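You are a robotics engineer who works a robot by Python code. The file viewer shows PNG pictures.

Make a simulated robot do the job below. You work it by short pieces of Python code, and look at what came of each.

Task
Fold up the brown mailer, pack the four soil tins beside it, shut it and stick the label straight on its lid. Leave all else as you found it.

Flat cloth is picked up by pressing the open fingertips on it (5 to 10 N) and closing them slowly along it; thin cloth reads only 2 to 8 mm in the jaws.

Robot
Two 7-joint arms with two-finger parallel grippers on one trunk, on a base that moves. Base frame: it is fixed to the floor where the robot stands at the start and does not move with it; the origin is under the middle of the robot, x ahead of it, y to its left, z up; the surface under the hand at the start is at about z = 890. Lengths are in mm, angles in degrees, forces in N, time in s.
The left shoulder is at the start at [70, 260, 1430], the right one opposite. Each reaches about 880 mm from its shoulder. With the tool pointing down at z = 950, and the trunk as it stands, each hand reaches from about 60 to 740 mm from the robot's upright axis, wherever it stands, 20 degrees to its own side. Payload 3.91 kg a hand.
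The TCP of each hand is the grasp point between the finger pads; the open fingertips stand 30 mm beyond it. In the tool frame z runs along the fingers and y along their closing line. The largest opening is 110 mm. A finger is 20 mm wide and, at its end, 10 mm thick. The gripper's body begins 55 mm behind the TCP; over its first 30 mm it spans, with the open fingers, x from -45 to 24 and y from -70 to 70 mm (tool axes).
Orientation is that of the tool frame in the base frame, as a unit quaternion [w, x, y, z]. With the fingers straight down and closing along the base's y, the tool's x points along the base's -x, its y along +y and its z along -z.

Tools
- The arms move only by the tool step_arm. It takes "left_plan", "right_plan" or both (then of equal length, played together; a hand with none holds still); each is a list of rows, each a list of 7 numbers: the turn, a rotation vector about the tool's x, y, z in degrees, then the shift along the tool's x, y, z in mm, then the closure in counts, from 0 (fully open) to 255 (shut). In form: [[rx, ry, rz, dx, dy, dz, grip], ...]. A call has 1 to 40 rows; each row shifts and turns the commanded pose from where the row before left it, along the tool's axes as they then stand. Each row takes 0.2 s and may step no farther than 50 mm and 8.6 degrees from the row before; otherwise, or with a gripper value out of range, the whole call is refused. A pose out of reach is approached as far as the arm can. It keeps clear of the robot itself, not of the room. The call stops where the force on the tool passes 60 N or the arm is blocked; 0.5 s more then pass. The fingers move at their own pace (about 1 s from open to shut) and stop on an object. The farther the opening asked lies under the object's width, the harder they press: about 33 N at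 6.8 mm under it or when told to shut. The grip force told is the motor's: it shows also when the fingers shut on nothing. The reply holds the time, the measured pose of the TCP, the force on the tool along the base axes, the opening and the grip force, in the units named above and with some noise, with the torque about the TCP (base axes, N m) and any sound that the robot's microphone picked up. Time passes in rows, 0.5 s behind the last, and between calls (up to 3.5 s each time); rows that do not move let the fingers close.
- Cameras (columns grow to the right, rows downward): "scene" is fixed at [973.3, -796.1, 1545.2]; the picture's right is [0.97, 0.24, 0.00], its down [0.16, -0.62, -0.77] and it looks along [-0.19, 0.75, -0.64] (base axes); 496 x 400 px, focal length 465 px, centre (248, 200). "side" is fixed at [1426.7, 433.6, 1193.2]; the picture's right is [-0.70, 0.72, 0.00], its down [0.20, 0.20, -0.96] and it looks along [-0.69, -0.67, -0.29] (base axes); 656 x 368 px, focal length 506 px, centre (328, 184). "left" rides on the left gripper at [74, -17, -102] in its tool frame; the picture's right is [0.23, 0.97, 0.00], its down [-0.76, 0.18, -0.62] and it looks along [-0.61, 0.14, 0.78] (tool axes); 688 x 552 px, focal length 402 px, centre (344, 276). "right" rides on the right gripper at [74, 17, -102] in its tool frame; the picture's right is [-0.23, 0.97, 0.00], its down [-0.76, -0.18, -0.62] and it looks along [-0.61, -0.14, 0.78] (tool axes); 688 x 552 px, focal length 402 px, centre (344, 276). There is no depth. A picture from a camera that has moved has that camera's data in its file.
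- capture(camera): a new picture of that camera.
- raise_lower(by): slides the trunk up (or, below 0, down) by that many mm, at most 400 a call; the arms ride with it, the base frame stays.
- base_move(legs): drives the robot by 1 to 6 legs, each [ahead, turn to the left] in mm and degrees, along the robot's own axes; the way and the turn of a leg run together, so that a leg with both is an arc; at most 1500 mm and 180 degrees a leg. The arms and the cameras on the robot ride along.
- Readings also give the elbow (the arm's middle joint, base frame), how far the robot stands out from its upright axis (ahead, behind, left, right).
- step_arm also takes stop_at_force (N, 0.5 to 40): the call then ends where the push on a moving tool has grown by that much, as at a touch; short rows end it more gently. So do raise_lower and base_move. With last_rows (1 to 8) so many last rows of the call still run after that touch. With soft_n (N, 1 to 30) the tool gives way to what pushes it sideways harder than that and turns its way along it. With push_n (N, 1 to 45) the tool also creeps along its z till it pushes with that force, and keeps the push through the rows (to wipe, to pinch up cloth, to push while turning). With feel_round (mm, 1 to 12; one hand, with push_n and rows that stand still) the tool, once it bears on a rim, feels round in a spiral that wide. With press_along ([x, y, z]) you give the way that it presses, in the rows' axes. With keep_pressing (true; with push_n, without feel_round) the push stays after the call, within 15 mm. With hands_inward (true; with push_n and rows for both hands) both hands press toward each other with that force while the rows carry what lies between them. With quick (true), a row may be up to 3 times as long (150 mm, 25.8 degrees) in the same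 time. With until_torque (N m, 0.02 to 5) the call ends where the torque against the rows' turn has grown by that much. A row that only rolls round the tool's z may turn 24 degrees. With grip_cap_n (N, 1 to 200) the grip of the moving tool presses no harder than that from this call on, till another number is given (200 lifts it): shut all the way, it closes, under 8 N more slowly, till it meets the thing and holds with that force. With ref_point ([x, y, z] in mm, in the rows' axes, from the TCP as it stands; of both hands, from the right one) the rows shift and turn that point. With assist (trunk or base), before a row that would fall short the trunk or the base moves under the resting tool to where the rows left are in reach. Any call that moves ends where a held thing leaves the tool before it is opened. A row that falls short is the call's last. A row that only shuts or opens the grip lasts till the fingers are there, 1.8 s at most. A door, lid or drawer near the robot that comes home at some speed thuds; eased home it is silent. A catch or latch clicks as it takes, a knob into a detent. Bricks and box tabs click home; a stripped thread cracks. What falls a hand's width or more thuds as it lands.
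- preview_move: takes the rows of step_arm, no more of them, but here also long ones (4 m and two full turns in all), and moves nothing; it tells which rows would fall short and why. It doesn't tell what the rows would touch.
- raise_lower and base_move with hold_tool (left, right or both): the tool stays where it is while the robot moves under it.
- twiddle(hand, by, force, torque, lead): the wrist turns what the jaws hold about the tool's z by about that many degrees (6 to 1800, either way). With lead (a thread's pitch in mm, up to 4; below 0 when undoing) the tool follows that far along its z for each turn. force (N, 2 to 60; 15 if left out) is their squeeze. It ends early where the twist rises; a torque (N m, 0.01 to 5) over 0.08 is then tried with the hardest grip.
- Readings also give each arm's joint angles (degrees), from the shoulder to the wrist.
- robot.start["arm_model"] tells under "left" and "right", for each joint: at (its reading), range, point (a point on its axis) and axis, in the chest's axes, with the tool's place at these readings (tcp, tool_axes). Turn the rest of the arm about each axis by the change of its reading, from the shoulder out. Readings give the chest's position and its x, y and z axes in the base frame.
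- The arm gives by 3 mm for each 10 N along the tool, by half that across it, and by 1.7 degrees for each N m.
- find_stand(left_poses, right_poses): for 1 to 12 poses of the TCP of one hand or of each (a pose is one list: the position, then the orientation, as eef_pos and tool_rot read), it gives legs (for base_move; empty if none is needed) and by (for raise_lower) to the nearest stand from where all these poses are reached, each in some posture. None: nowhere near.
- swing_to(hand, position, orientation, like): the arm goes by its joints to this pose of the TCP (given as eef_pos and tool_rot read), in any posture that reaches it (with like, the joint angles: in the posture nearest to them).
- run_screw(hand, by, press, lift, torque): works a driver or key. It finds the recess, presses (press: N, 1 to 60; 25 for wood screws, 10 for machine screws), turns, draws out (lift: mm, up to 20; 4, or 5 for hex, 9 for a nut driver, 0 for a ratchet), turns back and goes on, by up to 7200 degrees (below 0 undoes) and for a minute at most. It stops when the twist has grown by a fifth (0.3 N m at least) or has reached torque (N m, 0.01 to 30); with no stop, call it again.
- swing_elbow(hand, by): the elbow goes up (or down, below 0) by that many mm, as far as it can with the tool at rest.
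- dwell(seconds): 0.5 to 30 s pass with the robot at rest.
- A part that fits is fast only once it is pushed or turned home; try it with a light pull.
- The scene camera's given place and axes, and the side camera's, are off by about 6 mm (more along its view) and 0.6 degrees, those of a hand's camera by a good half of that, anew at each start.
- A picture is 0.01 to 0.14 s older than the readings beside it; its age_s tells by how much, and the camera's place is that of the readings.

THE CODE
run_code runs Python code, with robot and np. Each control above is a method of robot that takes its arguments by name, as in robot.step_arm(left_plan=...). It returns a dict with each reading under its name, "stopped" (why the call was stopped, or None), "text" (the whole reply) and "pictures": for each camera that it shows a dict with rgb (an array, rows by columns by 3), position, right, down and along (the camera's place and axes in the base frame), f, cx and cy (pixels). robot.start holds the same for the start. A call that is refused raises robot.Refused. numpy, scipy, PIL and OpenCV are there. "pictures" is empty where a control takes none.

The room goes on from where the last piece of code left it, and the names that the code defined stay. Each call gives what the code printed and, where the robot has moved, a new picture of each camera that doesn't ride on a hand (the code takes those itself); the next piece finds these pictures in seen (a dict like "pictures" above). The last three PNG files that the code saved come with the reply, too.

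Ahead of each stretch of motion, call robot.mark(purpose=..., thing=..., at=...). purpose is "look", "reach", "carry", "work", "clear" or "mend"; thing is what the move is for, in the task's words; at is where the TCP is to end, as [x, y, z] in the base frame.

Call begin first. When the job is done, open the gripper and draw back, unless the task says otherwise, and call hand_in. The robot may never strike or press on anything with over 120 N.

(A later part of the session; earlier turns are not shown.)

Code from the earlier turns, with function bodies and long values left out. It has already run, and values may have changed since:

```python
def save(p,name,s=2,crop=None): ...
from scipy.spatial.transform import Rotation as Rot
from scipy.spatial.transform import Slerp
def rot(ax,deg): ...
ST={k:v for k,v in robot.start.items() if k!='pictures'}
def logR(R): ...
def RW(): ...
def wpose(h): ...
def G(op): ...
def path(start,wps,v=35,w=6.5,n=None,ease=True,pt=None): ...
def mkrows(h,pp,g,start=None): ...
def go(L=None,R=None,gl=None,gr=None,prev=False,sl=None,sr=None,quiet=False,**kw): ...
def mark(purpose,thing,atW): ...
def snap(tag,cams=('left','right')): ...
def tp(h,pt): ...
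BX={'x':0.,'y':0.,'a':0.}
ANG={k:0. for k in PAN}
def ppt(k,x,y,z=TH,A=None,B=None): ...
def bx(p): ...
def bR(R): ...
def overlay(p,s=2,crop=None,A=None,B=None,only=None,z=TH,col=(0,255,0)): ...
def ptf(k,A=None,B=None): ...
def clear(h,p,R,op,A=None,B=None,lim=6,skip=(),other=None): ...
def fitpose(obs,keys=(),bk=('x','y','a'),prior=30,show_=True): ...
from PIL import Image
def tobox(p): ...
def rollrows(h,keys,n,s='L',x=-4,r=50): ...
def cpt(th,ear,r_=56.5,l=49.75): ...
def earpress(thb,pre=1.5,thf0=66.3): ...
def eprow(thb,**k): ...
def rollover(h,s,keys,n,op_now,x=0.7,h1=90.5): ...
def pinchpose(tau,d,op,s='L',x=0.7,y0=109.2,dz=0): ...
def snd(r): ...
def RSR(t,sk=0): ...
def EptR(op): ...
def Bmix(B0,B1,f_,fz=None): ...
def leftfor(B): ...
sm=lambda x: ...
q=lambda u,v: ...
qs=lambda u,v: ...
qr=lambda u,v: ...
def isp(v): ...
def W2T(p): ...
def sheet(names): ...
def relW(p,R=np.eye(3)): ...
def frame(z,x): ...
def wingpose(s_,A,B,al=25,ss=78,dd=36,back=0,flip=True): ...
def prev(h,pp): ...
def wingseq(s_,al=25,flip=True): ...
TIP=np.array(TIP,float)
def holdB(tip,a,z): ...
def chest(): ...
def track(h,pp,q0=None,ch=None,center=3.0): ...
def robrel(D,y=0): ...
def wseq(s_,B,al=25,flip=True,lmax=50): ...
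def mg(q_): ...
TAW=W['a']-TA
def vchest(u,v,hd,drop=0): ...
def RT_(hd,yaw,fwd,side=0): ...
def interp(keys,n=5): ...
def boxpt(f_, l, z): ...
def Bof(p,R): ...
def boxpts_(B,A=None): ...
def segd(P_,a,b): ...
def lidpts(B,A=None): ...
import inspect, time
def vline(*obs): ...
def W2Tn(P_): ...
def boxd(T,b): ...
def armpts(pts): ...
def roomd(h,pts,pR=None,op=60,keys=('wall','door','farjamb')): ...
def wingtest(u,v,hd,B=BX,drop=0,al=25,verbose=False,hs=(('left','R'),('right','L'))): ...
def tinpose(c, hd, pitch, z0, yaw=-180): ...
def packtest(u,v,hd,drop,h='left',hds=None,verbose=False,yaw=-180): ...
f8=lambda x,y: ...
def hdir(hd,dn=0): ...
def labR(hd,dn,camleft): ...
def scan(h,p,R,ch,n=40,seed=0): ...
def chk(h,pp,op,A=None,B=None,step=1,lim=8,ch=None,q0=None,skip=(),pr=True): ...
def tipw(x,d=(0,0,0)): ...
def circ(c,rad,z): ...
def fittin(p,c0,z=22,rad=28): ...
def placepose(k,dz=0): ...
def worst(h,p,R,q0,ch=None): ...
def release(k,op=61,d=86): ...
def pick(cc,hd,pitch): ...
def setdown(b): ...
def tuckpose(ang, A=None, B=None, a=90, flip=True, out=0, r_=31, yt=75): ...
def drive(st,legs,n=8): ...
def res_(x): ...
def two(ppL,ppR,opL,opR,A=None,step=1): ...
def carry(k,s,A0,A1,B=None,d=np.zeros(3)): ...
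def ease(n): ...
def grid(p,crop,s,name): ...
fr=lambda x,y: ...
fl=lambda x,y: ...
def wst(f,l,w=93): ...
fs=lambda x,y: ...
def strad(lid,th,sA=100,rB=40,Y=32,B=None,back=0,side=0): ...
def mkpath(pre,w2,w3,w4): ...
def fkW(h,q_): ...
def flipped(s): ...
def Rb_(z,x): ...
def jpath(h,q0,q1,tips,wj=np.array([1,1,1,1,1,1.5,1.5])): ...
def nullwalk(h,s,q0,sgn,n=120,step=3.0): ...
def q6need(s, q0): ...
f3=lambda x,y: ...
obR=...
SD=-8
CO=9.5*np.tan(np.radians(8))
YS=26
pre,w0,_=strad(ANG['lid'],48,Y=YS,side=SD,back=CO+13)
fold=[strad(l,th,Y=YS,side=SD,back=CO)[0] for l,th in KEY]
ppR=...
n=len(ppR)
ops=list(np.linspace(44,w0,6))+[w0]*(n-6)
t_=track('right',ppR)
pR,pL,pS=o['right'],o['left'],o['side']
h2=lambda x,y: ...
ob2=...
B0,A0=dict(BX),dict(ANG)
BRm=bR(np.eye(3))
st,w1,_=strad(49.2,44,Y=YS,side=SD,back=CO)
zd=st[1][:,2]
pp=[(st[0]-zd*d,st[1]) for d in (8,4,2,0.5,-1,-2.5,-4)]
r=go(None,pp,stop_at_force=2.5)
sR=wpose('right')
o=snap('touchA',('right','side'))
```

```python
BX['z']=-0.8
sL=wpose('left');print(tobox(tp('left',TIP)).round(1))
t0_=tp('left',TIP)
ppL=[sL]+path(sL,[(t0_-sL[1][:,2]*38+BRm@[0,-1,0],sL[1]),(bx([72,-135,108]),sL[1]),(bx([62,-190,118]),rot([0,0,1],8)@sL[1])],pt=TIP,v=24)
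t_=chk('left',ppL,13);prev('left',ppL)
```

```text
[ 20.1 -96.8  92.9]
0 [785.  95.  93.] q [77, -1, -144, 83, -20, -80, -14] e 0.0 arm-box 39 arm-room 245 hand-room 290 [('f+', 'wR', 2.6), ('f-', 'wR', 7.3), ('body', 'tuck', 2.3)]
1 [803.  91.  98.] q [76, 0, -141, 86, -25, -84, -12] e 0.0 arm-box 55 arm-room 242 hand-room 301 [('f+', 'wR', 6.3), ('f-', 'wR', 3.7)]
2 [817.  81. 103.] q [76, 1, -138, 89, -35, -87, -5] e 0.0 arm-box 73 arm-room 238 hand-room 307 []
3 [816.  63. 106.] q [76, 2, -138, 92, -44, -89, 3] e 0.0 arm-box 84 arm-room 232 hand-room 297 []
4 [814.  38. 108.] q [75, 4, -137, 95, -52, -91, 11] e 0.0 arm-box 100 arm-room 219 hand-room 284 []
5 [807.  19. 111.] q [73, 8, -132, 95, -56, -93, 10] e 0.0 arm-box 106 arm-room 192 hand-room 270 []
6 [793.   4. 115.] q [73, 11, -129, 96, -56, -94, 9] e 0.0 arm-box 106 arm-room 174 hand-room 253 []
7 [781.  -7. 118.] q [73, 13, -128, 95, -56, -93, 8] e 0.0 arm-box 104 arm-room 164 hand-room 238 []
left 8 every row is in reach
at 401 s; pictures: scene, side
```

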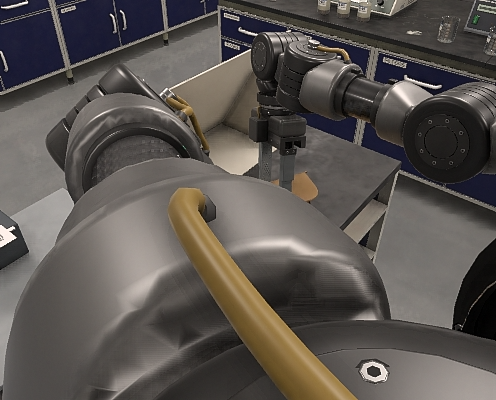

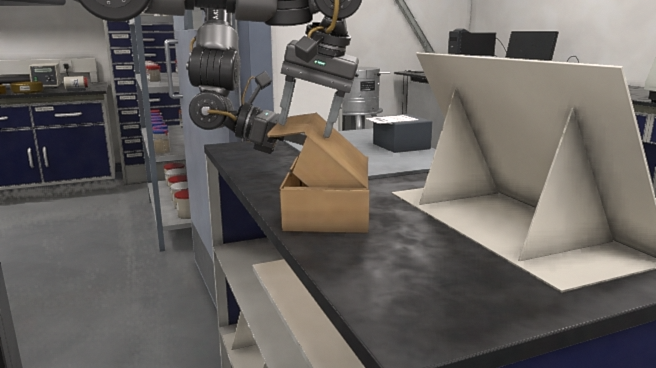

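```python
mark('clear','left lid wing of the mailer',ppL[-1][0])
r=go(ppL,None,gl=G(13));snd(r)
o=snap('Lout',('left','right','side'));pR,pL,pS=o['right'],o['left'],o['side']
Image.fromarray(overlay(o['left'],1.5,only=['lid','tuck','wR','sR','F'],z=0)).save('/tmp/a.png');Image.fromarray(overlay(o['right'],1.5,only=['lid','tuck','sL','F'],z=0)).save('/tmp/b.png')
save(o['side'],'/tmp/c.png',6,(240,80,390,240))
```

```text
rows 8 t 403.0 stopped: None {"left joints allow a turn about the tool's z of": [200.0, -210.0], 'stops so far': '1, the hardest at 104 N'}
left tcp [  9.9 254.5 127.1] tip [ 37.6 247.2 118.2] z [0.92, -0.24, -0.3] x [0.29, -0.05, 0.95] F [ 0.2 -1.   0.6] op 13.3 0.1 q [76, 13, -136, 98, -32, -92, -10]
right tcp [-24.1  34.8 175.4] tip [-29.7  41.7 146.8] z [-0.19, 0.23, -0.95] x [-0.43, -0.89, -0.13] F [2.5 1.2 1.8] op 64.5 0.3 q [57, -19, -3, 36, 17, -107, -87]
[]
at 403 s; pictures: scene, side, a.png, b.png, c.png
```

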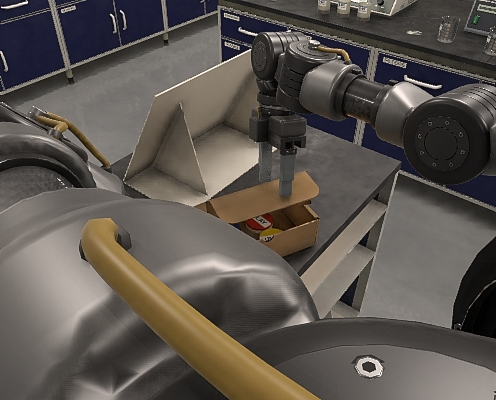

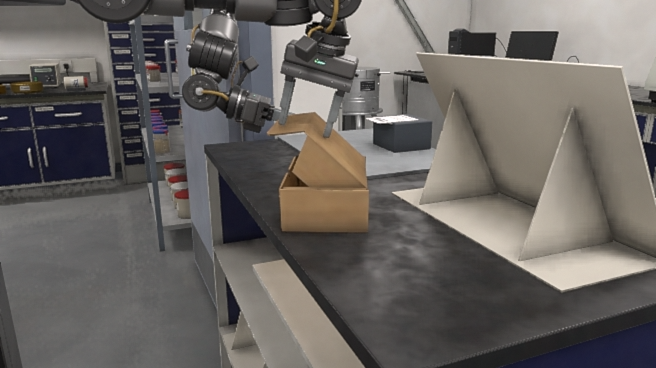

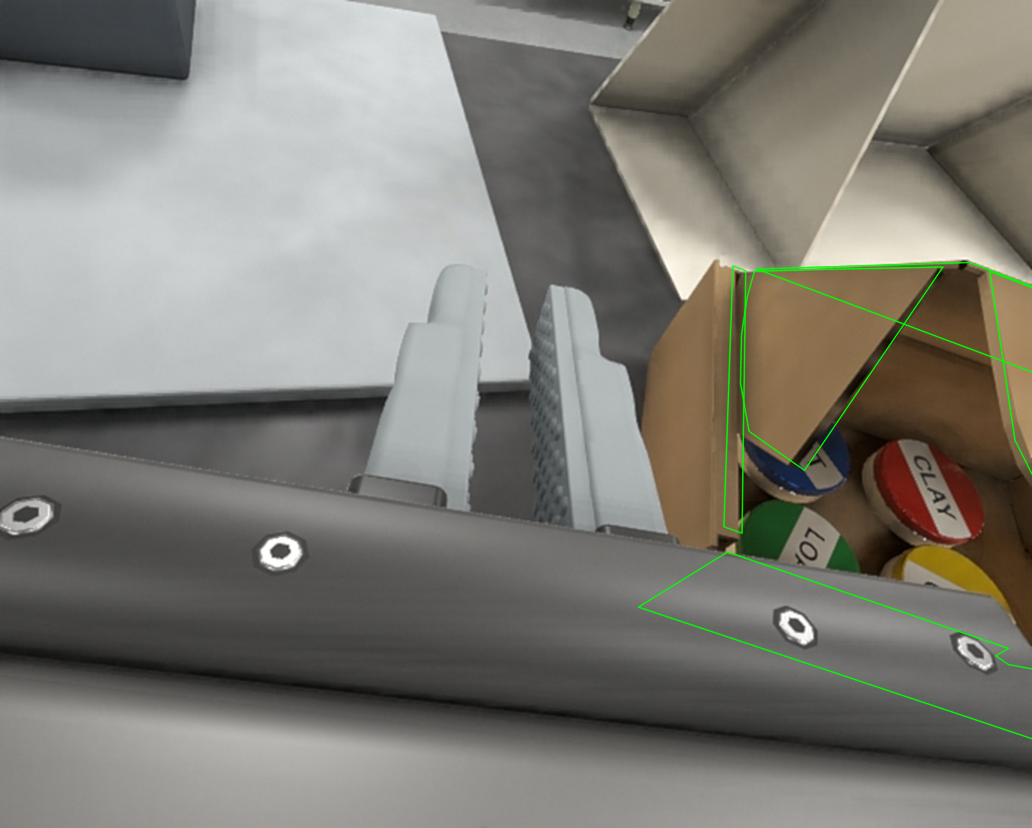

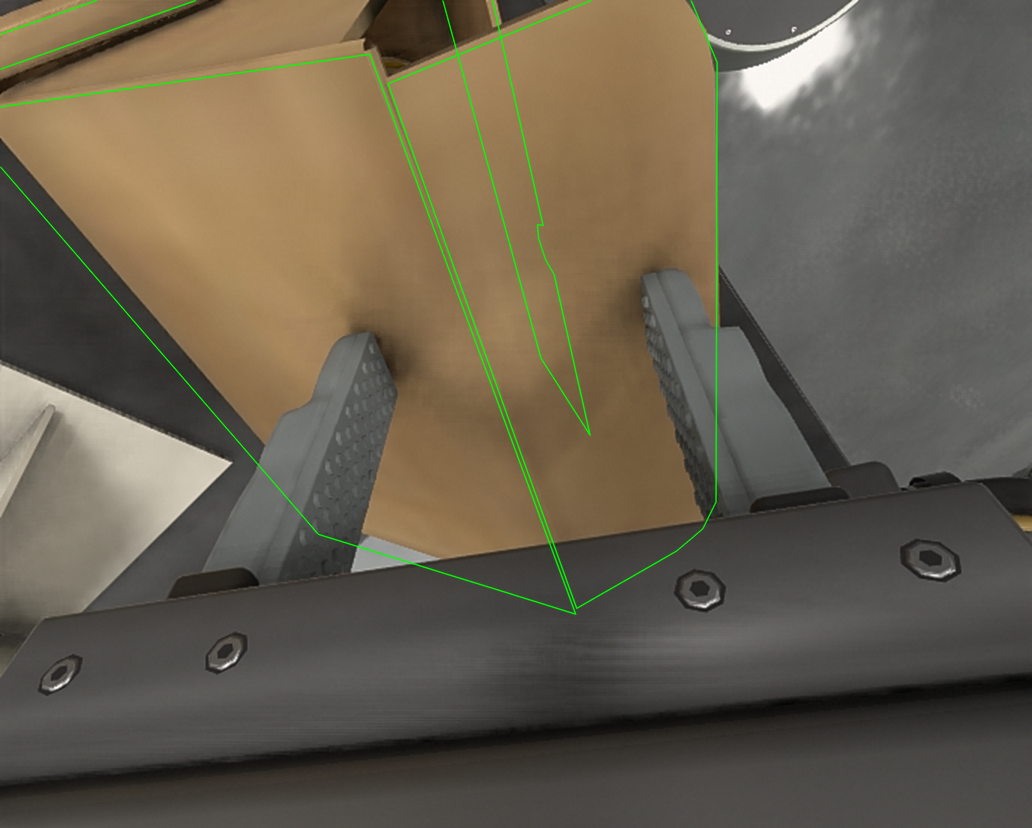

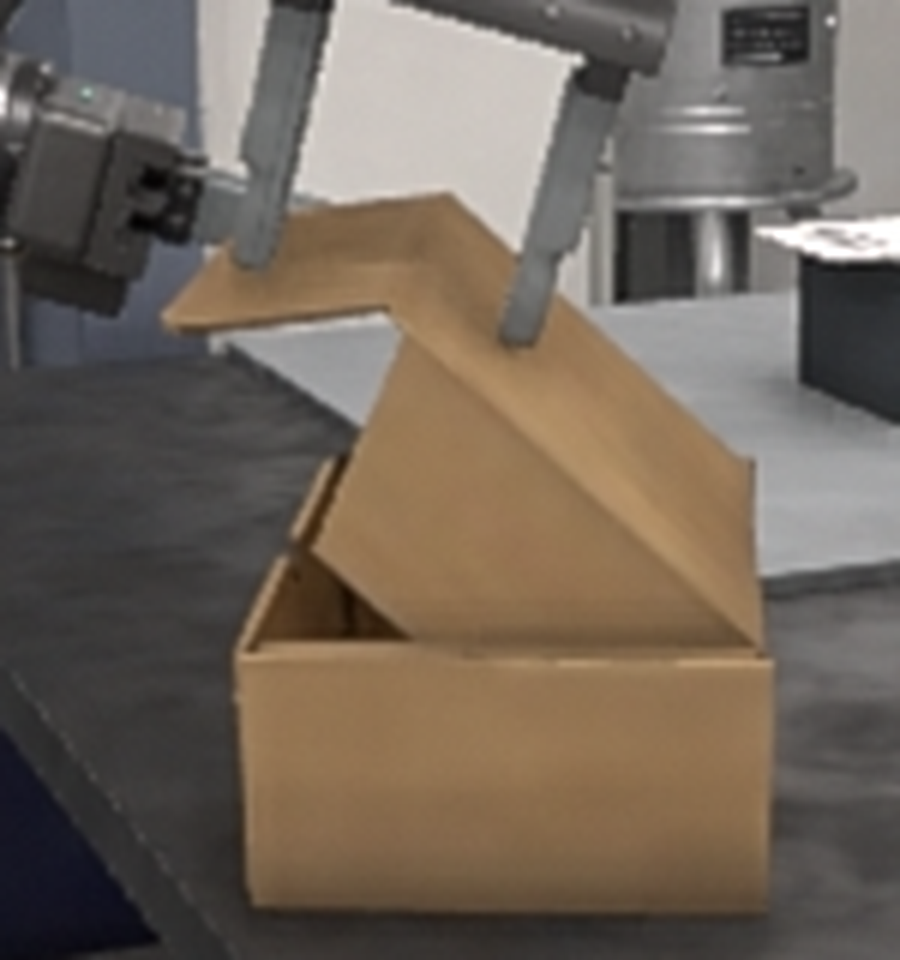

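```python
h15=lambda x,y:np.array([x,y])/1.5
f6=lambda x,y:np.array([240+x/6,80+y/6])
ob=[(pL,'oR',(-67.5,-175.5,0),h15(717,261)),(pL,'lid',(-264,-96.5,1.35),h15(963,264)),(pL,'F',(133.5,-105,1.35),h15(730,549)),(pR,'lid',(-264,96.5,0),h15(365,46)),(pR,'tuck',(-264,92,0),h15(388,78)),
(pS,'oL',(67.5,175.5,0),f6(240,657)),(pS,'oL',(-67.5,175.5,0),f6(772,662)),(pS,'lid',(-264,96.5,0),f6(390,305)),(pS,'lid',(-264,-96.5,0),f6(447,193))]
ANG['wR']=88;fitpose(ob,('lid',),('x','y','a','z'));BRm=bR(np.eye(3));HB=(BX['a']+TAW+180)%360
sR=wpose('right');op=ST['right_gripper_width']
def contacts(s,op):
    xo=9.5*np.sign(-s[1][2,0])
    return [s[0]+s[1]@np.array([xo,y,29.5]) for y in (-op/2,op/2)]
A_,B_=contacts(sR,op)
Rk,t=ptf('lid');a_=(A_-t)@Rk;print('A s',-a_[0]-134.5,'Y',a_[1],'off',a_[2])
Rk,t=ptf('tuck',dict(ANG,tuck=47));b_=(B_-t)@Rk;print('B r',-b_[0]-264,'Y',b_[1],'off',b_[2])
print(tobox(A_),tobox(B_))
```

```text
pose {'x': 16.0, 'y': 49.8, 'a': 156.5, 'z': -1.0, 'lid': 49.2}
res [5.  2.  0.7 1.2 0.8 0.8 0.4 1.  2.8]
A s 100.98406986810625 Y 35.278508844549556 off -1.4994711772774592
B r 38.536230852358244 Y 35.008513456098726 off -3.2329989748743726
[  7.8  35.3 137.4] [ 70.   35.  154.6]
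at 403 s; pictures: none, as the robot has not moved
```

```python
c2=bx([1.3,0,0]);BX.update(x=c2[0],y=c2[1],a=157.0,z=-0.6);BRm=bR(np.eye(3));HB=(BX['a']+TAW+180)%360
xs=ease(13);ths=45+(109-45)*xs;ls=49.2+(58-49.2)*xs**1.3
S=[strad(l,th,101,39,Y=YS,side=SD,back=CO) for l,th in zip(ls,ths)]
ws=np.array([s[1] for s in S])-1.2*xs;print(ws.round(1))
lev=np.linspace(64.5,ws[-1],7);cmd=[lev[np.argmin(np.abs(lev-w))] for w in ws];print(np.round(cmd,1))
pp=[s[0] for s in S];print(tobox(tp('right',TIP)).round(1),[tobox(tipw(s)[0]).round(1).tolist() for s in pp[::3]])
print([clear('right',*s[0],s[1],s[2],lim=10,skip=('lid','tuck'),other=('left',*wpose('left'),13)) for s in S[::3]])
S2=[strad(l,109,101,39,Y=YS,side=SD,back=CO) for l in np.linspace(58,67,5)[1:]]
r=robot.preview_move(right_plan=mkrows('right',pp+[s[0] for s in S2],100));print(r['text'][:300]);two([wpose('left')],pp+[s[0] for s in S2],13,50,step=2)
t_=track('right',pp+[s[0] for s in S2],center=1);print([x[0].round(0).astype(int).tolist() for x in t_[::4]]);print(tobox(t_[-1][2][3]).round(0),tobox(t_[-1][2][4]).round(0),tobox(t_[-1][2][5]).round(0),[tobox(x).round(0) for x in track('left',[wpose('left')],center=0)[0][2][3:]])
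```

```text
[62.8 61.8 60.5 59.  57.3 55.3 53.2 51.  48.8 46.6 44.5 42.6 41.1]
[64.5 60.6 60.6 60.6 56.7 56.7 52.8 52.8 48.9 45.  45.  41.1 41.1]
[ 37.5  25.4 147.2] [[39.4, 26.2, 144.7], [40.3, 26.2, 137.3], [40.2, 26.2, 127.8], [38.5, 26.2, 119.2], [36.6, 26.2, 113.7]]
[[], [], [], [], []]
every row is in reach
hands [147, 146, 141, 131, 123, 118, 116, 114, 112]
[[53, -18, -6, 43, 18, -109, -88], [42, -16, -14, 65, 20, -106, -88], [31, -12, -22, 81, 20, -93, -86], [24, -6, -29, 89, 14, -79, -76], [23, 2, -41, 91, 13, -68, -64]]
[430. 242. 194.] [254.  92. 230.] [190.  57. 256.] [array([ 237., -339.,  426.]), array([ 241., -179.,  255.]), array([ 264., -160.,  183.]), array([ 212., -168.,  167.])]
at 403 s; pictures: scene, side
```

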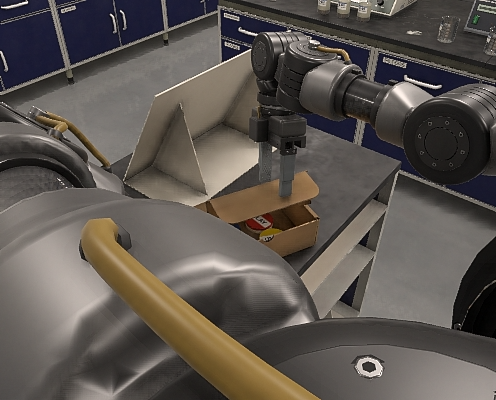

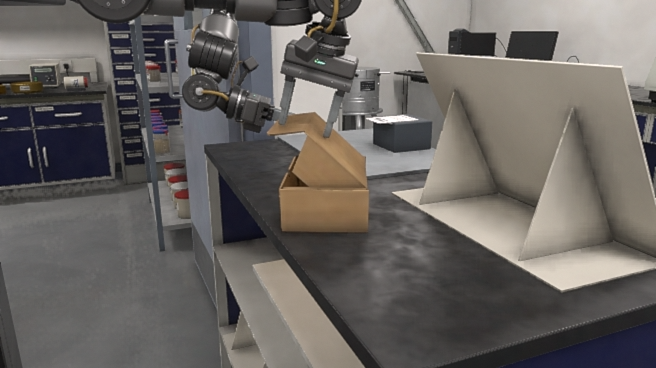

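```python
mark('work','tuck flap and lid of the mailer',S2[-1][0][0])
r=go(None,pp,gr=[G(x) for x in cmd],stop_at_force=15);snd(r)
print(tobox(tp('right',TIP)).round(1),tobox(tipw(pp[-1])[0]).round(1),np.degrees(np.linalg.norm(logR(wpose('right')[1].T@pp[-1][1]))),ST['right_wrist_torque'])
ANG.update(lid=58,tuck=109)
o=snap('tfold',('left','right','side','scene'));pR,pL,pS=o['right'],o['left'],o['side']
Image.fromarray(overlay(o['left'],1.5,only=['lid','tuck','wR','sR','F'],z=0)).save('/tmp/a.png');Image.fromarray(overlay(o['right'],2,only=['lid','tuck','sL','F'],z=0)).save('/tmp/b.png')
save(o['side'],'/tmp/c.png',6,(240,80,390,240))
```

```text
rows 13 t 406.1 stopped: None {"right joints allow a turn about the tool's z of": [10.0, -260.0], 'stops so far': '1, the hardest at 104 N'}
left tcp [  9.9 254.5 127.4] tip [ 37.6 247.1 118.5] z [0.92, -0.25, -0.3] x [0.29, -0.05, 0.95] F [ 0.1 -0.6 -0.6] op 13.3 0.0 q [76, 13, -136, 98, -32, -92, -10]
right tcp [-46.5  42.5 139.7] tip [-29.7  40.  115. ] z [0.56, -0.08, -0.82] x [-0.31, -0.94, -0.12] F [-2.1  0.6  2.1] op 41.3 0.7 q [24, -8, -28, 88, 20, -79, -83]
[]
[ 37.2  26.9 115.4] [ 36.6  26.2 113.7] 0.3395370995776433 [-0.11, -0.07, -0.01]
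at 406 s; pictures: scene, side, a.png, b.png, c.png
```

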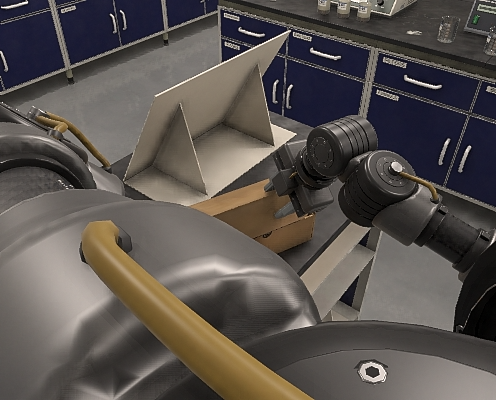

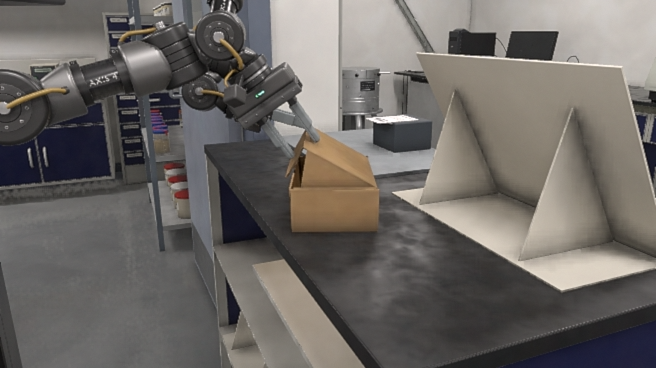

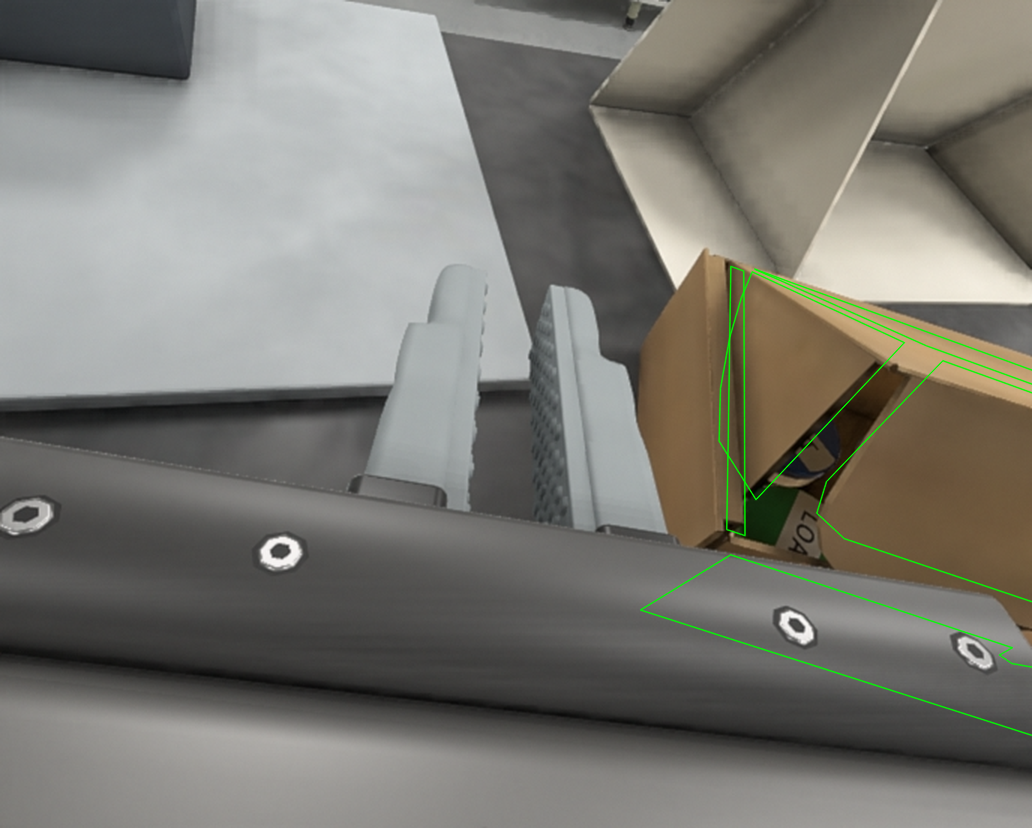

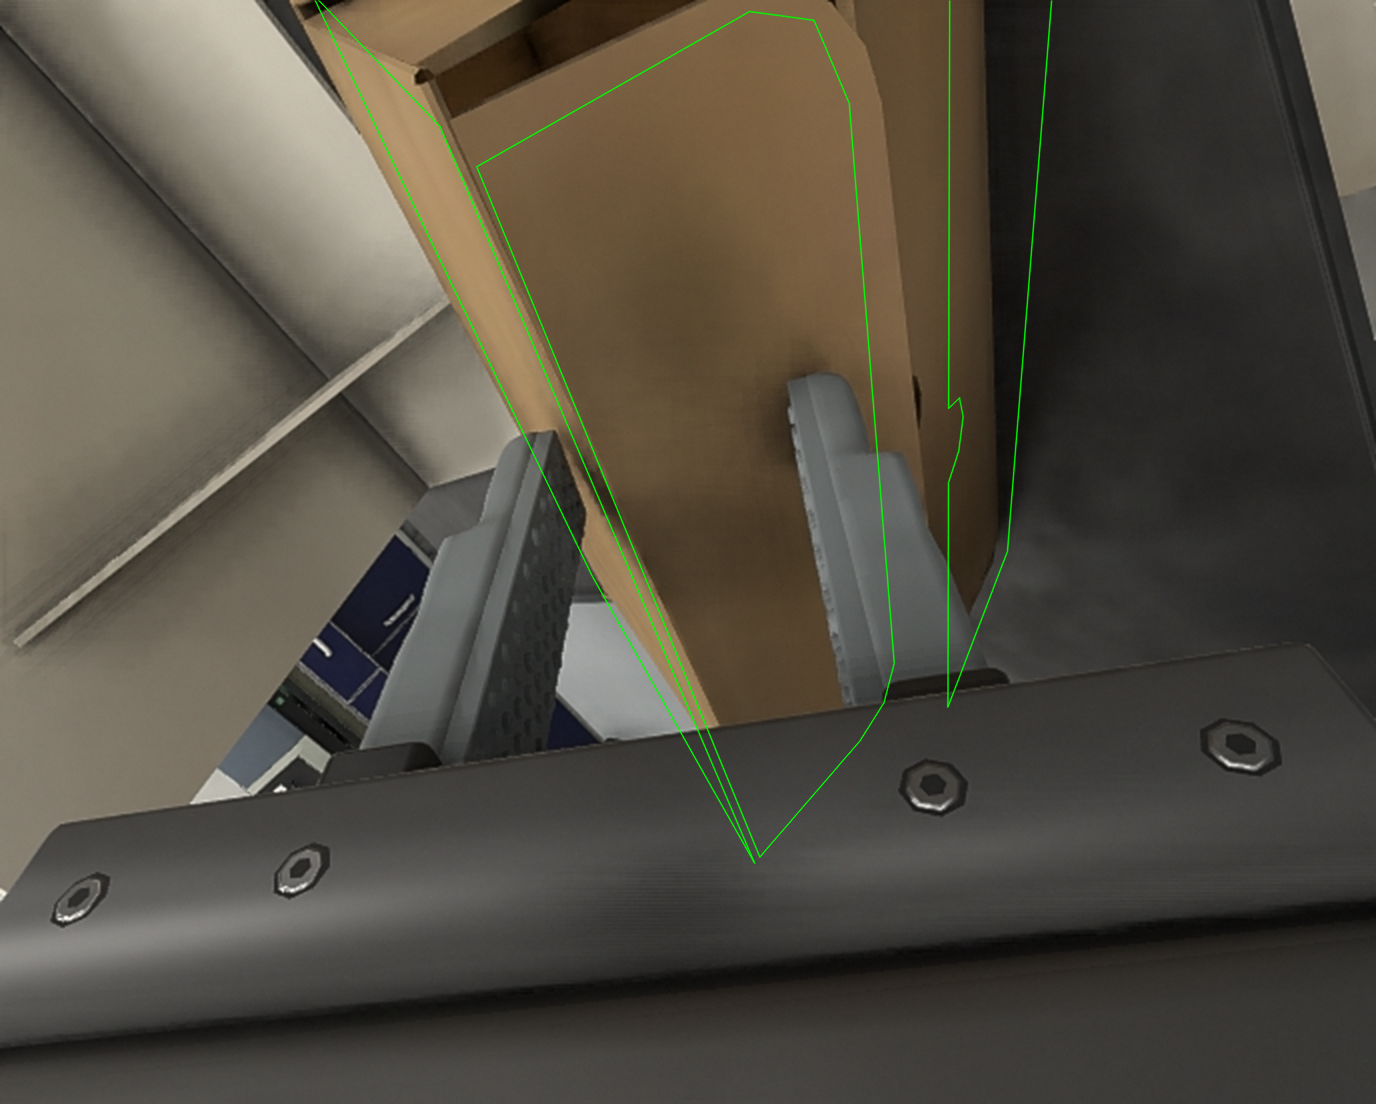

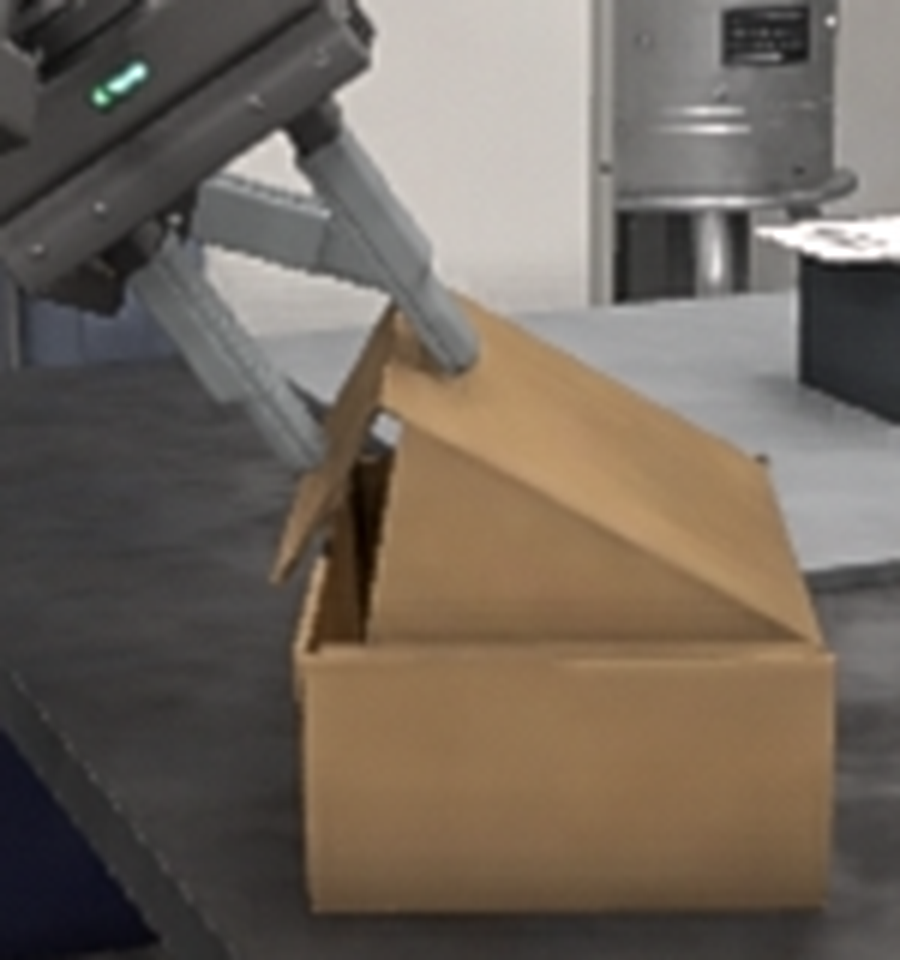

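```python
ob=[(pL,'oR',(-67.5,-175.5,0),h15(707,250)),(pL,'lid',(-264,-96.5,1.35),h15(893,367)),(pL,'F',(133.5,-105,1.35),h15(727,540)),(pL,'tuck',(-264,-92,0),h15(912,374)),
(pR,'lid',(-264,96.5,1.35),h2(423,76)),(pR,'tuck',(-264,92,0),h2(453,118)),(pR,'tuck',(-326,74,0),h2(881,100)),
(pS,'oL',(67.5,175.5,0),f6(307,657)),(pS,'oL',(-67.5,175.5,0),f6(835,657)),(pS,'lid',(-264,96.5,0),f6(382,403)),(pS,'tuck',(-326,74,1.35),f6(275,582)),(pS,'oR',(-67.5,-175.5,0),f6(763,458))]
ANG.update(lid=60,tuck=88);fitpose(ob,('lid','tuck'),('x','y','a','z'));BRm=bR(np.eye(3));HB=(BX['a']+TAW+180)%360
def state():
    sR=wpose('right');A_,B_=contacts(sR,ST['right_gripper_width'])
    Rk,t=ptf('lid');a_=(A_-t)@Rk;Rk,t=ptf('tuck');b_=(B_-t)@Rk
    print('A s %.1f Y %.1f off %.1f'%(-a_[0]-134.5,a_[1],a_[2]),'B r %.1f Y %.1f off %.1f'%(-b_[0]-264,b_[1],b_[2]),tobox(A_).round(1),tobox(B_).round(1))
    print('tip',tobox(ppt('tuck',-326,0,0)).round(1),'wall top',tobox(ppt('F',133.5,50,2.7)).round(1),'tool z',(BRm.T@sR[1][:,2]).round(2),'y',(BRm.T@sR[1][:,1]).round(2),'F',(np.array(ST['right_ft_force'])@RW()@BRm).round(1))
state()
Image.fromarray(overlay(pR,2,only=['lid','tuck','sL','F'],z=0)).save('/tmp/b.png')
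Image.fromarray(overlay(pS,6,(240,80,390,240),only=['lid','tuck','oL','F'],z=0)).save('/tmp/c.png')
save(o['scene'],'/tmp/a.png',6,(180,140,340,270))
```

```text
pose {'x': 25.7, 'y': 49.9, 'a': 160.4, 'z': -2.2, 'lid': 61.3, 'tuck': 89.1}
res [1.4 0.1 0.6 0.3 4.2 4.  1.3 0.4 0.4 1.2 0.7 2.5]
A s 114.0 Y 38.4 off -1.7 B r 33.6 Y 36.4 off -1.5 [ 31.8  38.4 125.7] [ 66.1  36.4 102.8]
tip [79.  -0.  77.5] wall top [67.6 50.  66.7] tool z [-0.6 -0.1 -0.8] y [ 0.8 -0.1 -0.6] F [2.2 0.1 2.1]
at 406 s; pictures: b.png, c.png, a.png
```

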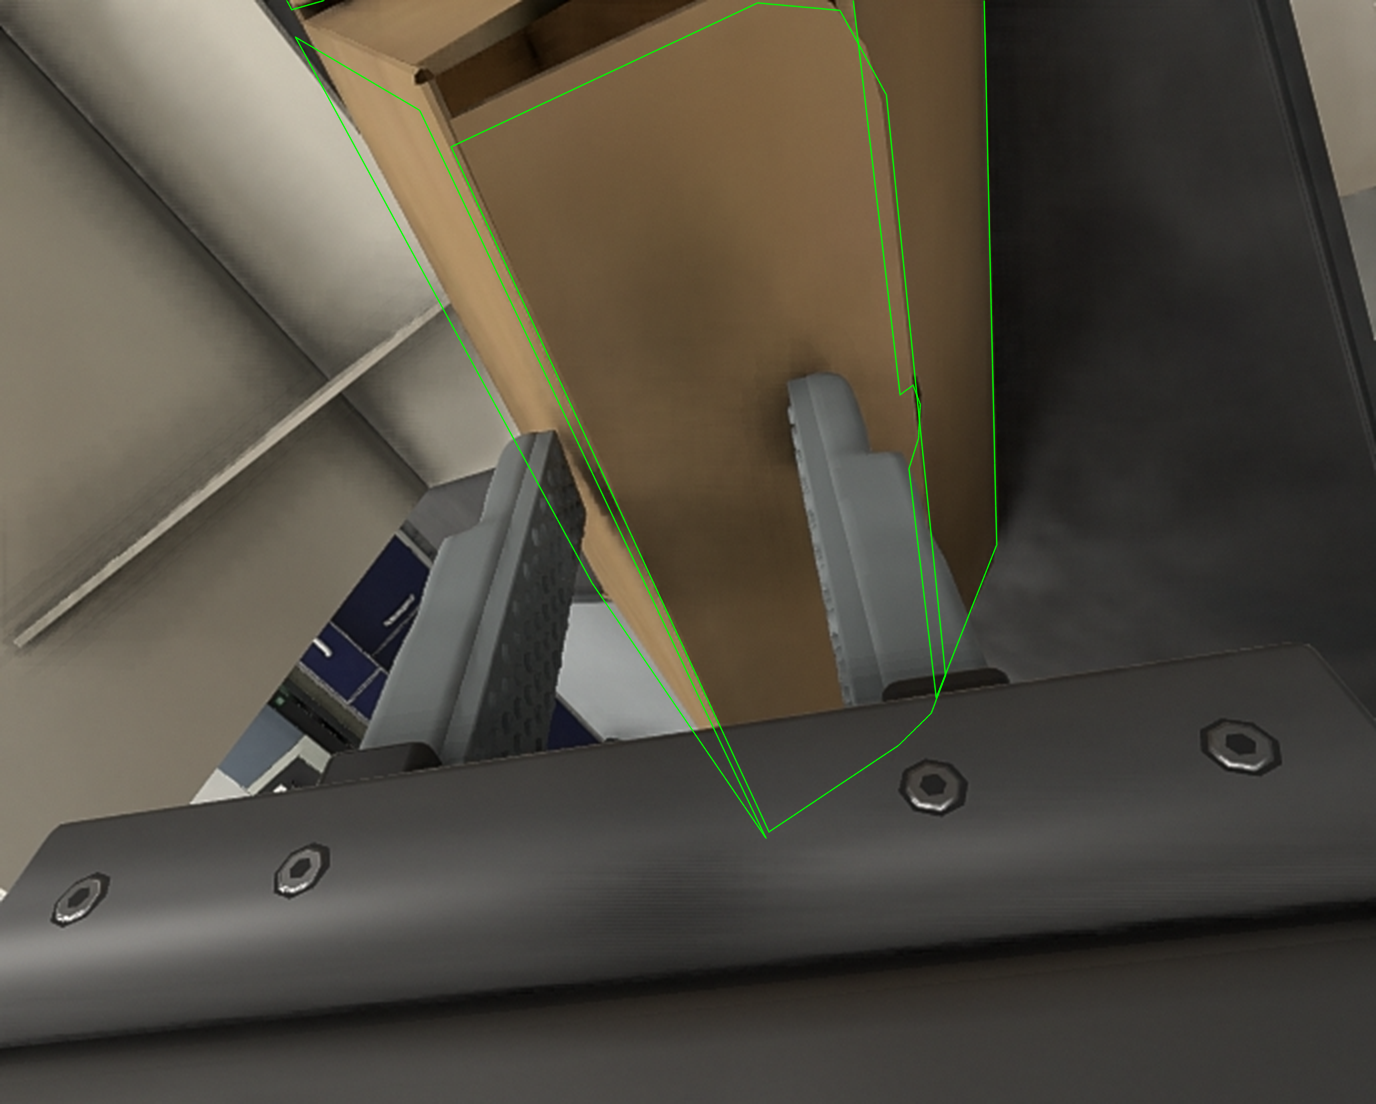

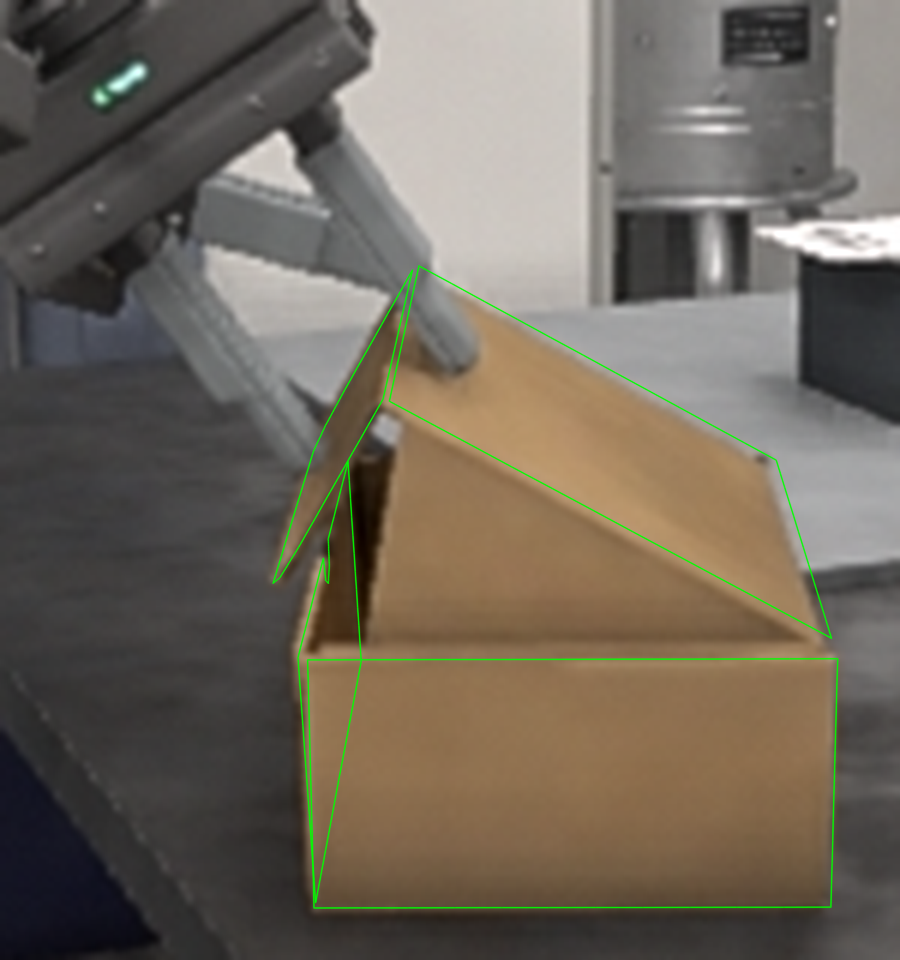

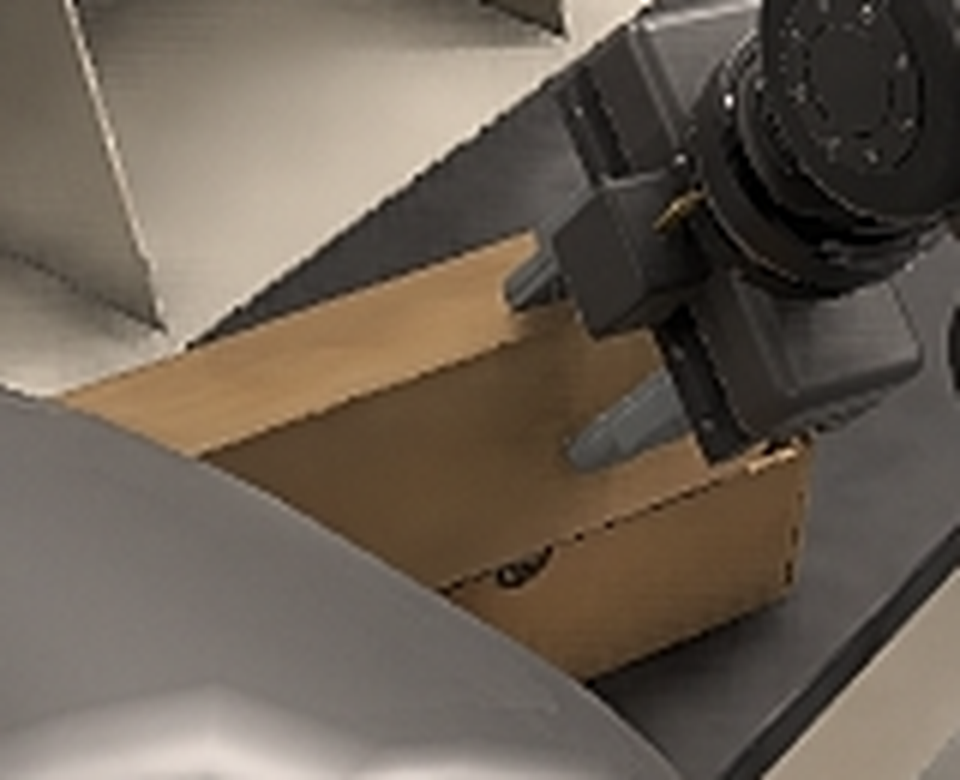

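```python
from math import sin,cos,radians,degrees,copysign
def geo(x,lam,th):
    Hx,Hz=x-66.,69.85;c,s=cos(lam),sin(lam);Cx,Cz=Hx+129.5*c,Hz+129.5*s;c2,s2=cos(lam-th),sin(lam-th);return Hx,Hz,c,s,Cx,Cz,c2,s2
def simfold(cmds,st,mu=0.55,mut=0.43,Tf=0.1,T0=0.25,M0=0.24,Wt=3.0,sub=250):
    # cmds: list of (px,pz,phi,w); st: dict state
    x,lam,th,dx,dz,dw,fA,fB,fT,fL,thmax,lmin=[st[k] for k in ('x','lam','th','dx','dz','dw','fA','fB','fT','fL','thmax','lmin')]
    pc=st['cmd'];sA=rB=None;log=[];K=12.
    for cm in cmds:
        for i in range(sub):
            t=min(1,(i+1)/(0.6*sub));px,pz,ph,w=[a+(b-a)*t for a,b in zip(pc,cm)]
            yx,yz=cos(radians(ph)),-sin(radians(ph));hw=(w+dw)/2
            Ax,Az,Bx,Bz=px+dx-yx*hw,pz+dz-yz*hw,px+dx+yx*hw,pz+dz+yz*hw
            Hx,Hz,c,s,Cx,Cz,c2,s2=geo(x,lam,th)
            s_=(Ax-Hx)*c+(Az-Hz)*s;nA=-(Ax-Hx)*s+(Az-Hz)*c-1.35;r_=(Bx-Cx)*c2+(Bz-Cz)*s2;nB=-(Bx-Cx)*s2+(Bz-Cz)*c2-1.35
            NA=max(0,-K*nA);NB=max(0,-K*nB)
            if sA is not None: fA+=K*(s_-sA);fB+=K*(r_-rB)
            sA,rB=s_,r_;fA=max(-mu*NA,min(mu*NA,fA));fB=max(-mu*NB,min(mu*NB,fB))
            FAx,FAz=NA*s+fA*c,-NA*c+fA*s;FBx,FBz=NB*s2+fB*c2,-NB*c2+fB*s2   # on the box
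            thmax=max(thmax,degrees(th));rest=0.7*thmax-28;M=M0*(degrees(th)-rest)/(thmax-rest)
            fold=90-degrees(lam);lmin=max(lmin,fold);rl=0.7*lmin-28;TL=T0*(fold-rl)/(lmin-rl)
            Qth=NB*r_/1000-M
            Ql=((Ax-Hx)*FAz-(Az-Hz)*FAx+(Bx-Hx)*FBz-(Bz-Hz)*FBx)/1000+TL+fL
            Qx=FAx+FBx+fT
            ddx=Qx*0.008;dl=Ql*0.00045;dth=Qth*0.004
            x+=ddx;lam+=dl;th+=dth
            cap=mut*max(0.1,Wt-FAz-FBz);fT=max(-cap,min(cap,fT-K*ddx));fL=max(-Tf,min(Tf,fL-dl*60))
            dx+=0.012*(-FAx-FBx-3.0*dx);dz+=0.012*(-FAz-FBz-3.0*dz);dw+=0.03*(((FAx-FBx)*yx+(FAz-FBz)*yz)/2-4.9*dw)
        pc=cm;log.append((x,degrees(lam),degrees(th),s_,r_,NA,NB,-FAx-FBx,-FAz-FBz,Cx+62*c2-1.35*s2-x,Cz+62*s2))
    return dict(x=x,lam=lam,th=th,dx=dx,dz=dz,dw=dw,fA=fA,fB=fB,fT=fT,fL=fL,thmax=thmax,lmin=lmin,cmd=pc),np.array(log)
def cmd2(lid,th,s_,r_,x=0.,dw=0.):
    Hx,Hz,c,s,Cx,Cz,c2,s2=geo(x,radians(90-lid),radians(th));A=np.array([Hx+s_*c-1.35*s,Hz+s_*s+1.35*c]);B=np.array([Cx+r_*c2-1.35*s2,Cz+r_*s2+1.35*c2])
    m=(A+B)/2;d=B-A;return (m[0],m[1],degrees(np.arctan2(-d[1],d[0])),np.linalg.norm(d)+dw)
st0=dict(x=0.,lam=radians(41),th=radians(47.6),dx=0,dz=0,dw=0,fA=0,fB=0,fT=0,fL=0,thmax=108.,lmin=49.,cmd=cmd2(49,45,101,39))
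cm1=[cmd2(l,th,101,39)[:3]+(w,) for l,th,w in zip(ls,ths,cmd)]
t0=time.time()
for mu in (0.3,0.4,0.5,0.6,0.8):
  for mut,Tf in ((0.3,0.03),(0.3,0.12),(0.42,0.03),(0.42,0.12)):
    s1_,lg=simfold(cm1+[cm1[-1]],st0,mu,mut,Tf);print(mu,mut,Tf,lg[-1].round(1))
print(time.time()-t0)
```

```text
0.3 0.3 0.03 [-10.2  29.4  91.5 111.1  35.9   1.9   4.1   2.3   3.1  77.   78.5]
0.3 0.3 0.12 [ -6.   30.6  97.9 107.6  36.8   3.    5.    2.4   3.9  70.6  78.7]
0.3 0.42 0.03 [ -6.2  30.4  97.4 107.8  36.6   2.1   4.9   3.    3.3  71.1  78.3]
0.3 0.42 0.12 [ -2.8  31.5 102.5 105.1  37.5   2.6   5.6   3.1   4.1  65.9  78.9]
0.4 0.3 0.03 [ -9.5  29.6  92.7 110.4  36.1   2.3   4.4   2.2   3.   75.8  78.5]
0.4 0.3 0.12 [ -5.2  30.9  99.2 106.8  37.1   3.3   5.3   2.2   3.7  69.3  78.7]
0.4 0.42 0.03 [ -5.5  30.6  98.6 107.2  36.8   2.5   5.2   2.8   3.1  70.   78.3]
0.4 0.42 0.12 [ -2.3  31.6 103.1 104.7  37.8   3.    5.8   3.    4.   65.2  79. ]
0.5 0.3 0.03 [ -8.4  29.9  94.5 109.3  36.4   2.8   4.7   2.    2.8  74.1  78.4]
0.5 0.3 0.12 [ -4.1  31.2 101.  105.8  37.5   3.6   5.6   2.    3.5  67.5  78.8]
0.5 0.42 0.03 [ -4.8  30.8  99.7 106.5  37.1   2.8   5.4   2.7   3.   68.8  78.4]
0.5 0.42 0.12 [ -1.8  31.9 103.9 104.2  38.    3.4   5.8   3.    4.1  64.4  79.2]
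0.6 0.3 0.03 [ -7.3  30.2  96.2 108.3  36.7   3.2   5.    1.9   2.6  72.3  78.3]
0.6 0.3 0.12 [ -3.6  31.4 101.8 105.3  37.8   4.    5.7   2.    3.6  66.6  79. ]
0.6 0.42 0.03 [ -4.2  31.  100.7 105.9  37.4   3.2   5.6   2.6   3.   67.8  78.5]
0.6 0.42 0.12 [ -1.4  32.  104.4 103.9  38.3   4.    5.9   3.1   4.2  63.9  79.4]
0.8 0.3 0.03 [ -5.7  30.7  98.8 106.9  37.3   4.1   5.4   1.7   2.6  69.8  78.5]
0.8 0.3 0.12 [ -3.   31.7 102.5 104.9  38.2   5.1   5.7   2.1   3.8  65.9  79.3]
0.8 0.42 0.03 [ -3.2  31.4 102.1 105.1  37.9   4.3   5.7   2.6   3.2  66.3  78.9]
0.8 0.42 0.12 [ -1.4  32.2 104.3 103.9  38.6   5.1   5.8   3.2   4.6  63.9  79.8]
1.1376638412475586
at 406 s; pictures: none, as the robot has not moved
```

```python
rs=np.random.RandomState(1);ENS=[];t0=time.time()
tgt=np.array([-11,28.9,89.5,113,34.5,2.2,2.1]);sg=np.array([1.5,0.8,2,2.5,2.5,0.45,0.6])
while time.time()-t0<40:
    pr_=dict(mu=rs.uniform(0.25,1.0),mut=rs.uniform(0.2,0.5),Tf=rs.uniform(0.0,0.12),T0=rs.uniform(0.12,0.3),M0=rs.uniform(0.18,0.32),Wt=rs.uniform(2.2,3.4))
    s1_,lg=simfold(cm1+[cm1[-1]],st0,**pr_);e=((lg[-1][[0,1,2,3,4,7,8]]-tgt)/sg);ENS.append((float(e@e),pr_,s1_,lg[-1]))
ENS.sort(key=lambda a:a[0]);print(len(ENS));ENS=ENS[:12]
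for e,pr_,s1_,l_ in ENS: print(round(e,1),{k:round(v,2) for k,v in pr_.items()},l_.round(1))
```

```text
738
0.6 {'mu': 0.43, 'mut': 0.39, 'Tf': 0.04, 'T0': 0.14, 'M0': 0.22, 'Wt': 2.29} [-11.7  28.8  89.3 112.2  35.6   1.2   3.5   2.2   2.2  79.2  78.3]
0.8 {'mu': 0.32, 'mut': 0.38, 'Tf': 0.0, 'T0': 0.12, 'M0': 0.19, 'Wt': 2.78} [-11.6  28.7  89.5 112.1  35.3   0.2   2.9   2.3   1.8  79.1  77.9]
0.9 {'mu': 0.39, 'mut': 0.32, 'Tf': 0.0, 'T0': 0.2, 'M0': 0.22, 'Wt': 2.83} [-11.1  29.   90.2 111.7  35.7   1.4   3.6   2.1   2.4  78.3  78.3]
1.2 {'mu': 0.66, 'mut': 0.37, 'Tf': 0.04, 'T0': 0.18, 'M0': 0.31, 'Wt': 2.86} [-11.3  29.1  89.5 111.8  36.4   3.4   5.4   2.3   2.3  78.9  79. ]
1.3 {'mu': 0.6, 'mut': 0.39, 'Tf': 0.02, 'T0': 0.12, 'M0': 0.22, 'Wt': 2.22} [-11.2  28.9  90.1 111.7  35.8   1.7   3.6   2.    1.8  78.4  78.1]
1.3 {'mu': 0.29, 'mut': 0.4, 'Tf': 0.0, 'T0': 0.13, 'M0': 0.19, 'Wt': 2.76} [-10.7  28.9  90.9 111.4  35.4   0.3   3.    2.3   1.8  77.7  77.7]
1.4 {'mu': 0.67, 'mut': 0.34, 'Tf': 0.02, 'T0': 0.13, 'M0': 0.24, 'Wt': 2.99} [-11.9  28.8  89.  112.2  36.    2.2   4.    2.    1.7  79.5  78.4]
1.4 {'mu': 0.31, 'mut': 0.4, 'Tf': 0.03, 'T0': 0.14, 'M0': 0.23, 'Wt': 3.01} [-11.4  28.8  89.5 112.1  35.5   0.7   3.6   2.6   2.3  79.   78.2]
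1.5 {'mu': 0.46, 'mut': 0.39, 'Tf': 0.04, 'T0': 0.17, 'M0': 0.26, 'Wt': 2.66} [-11.5  28.9  89.3 112.1  35.9   1.8   4.3   2.5   2.5  79.2  78.6]
1.6 {'mu': 0.52, 'mut': 0.44, 'Tf': 0.0, 'T0': 0.18, 'M0': 0.27, 'Wt': 2.37} [-11.   29.1  90.  111.7  36.    2.1   4.5   2.6   2.3  78.5  78.5]
1.7 {'mu': 0.45, 'mut': 0.41, 'Tf': 0.0, 'T0': 0.13, 'M0': 0.22, 'Wt': 2.6} [-12.2  28.6  88.3 112.7  35.5   0.8   3.3   2.4   1.9  80.1  78.2]
1.8 {'mu': 0.36, 'mut': 0.32, 'Tf': 0.09, 'T0': 0.15, 'M0': 0.23, 'Wt': 2.8} [-11.   29.1  90.3 111.7  35.8   1.6   3.9   2.3   2.7  78.2  78.4]
at 406 s; pictures: none, as the robot has not moved
```

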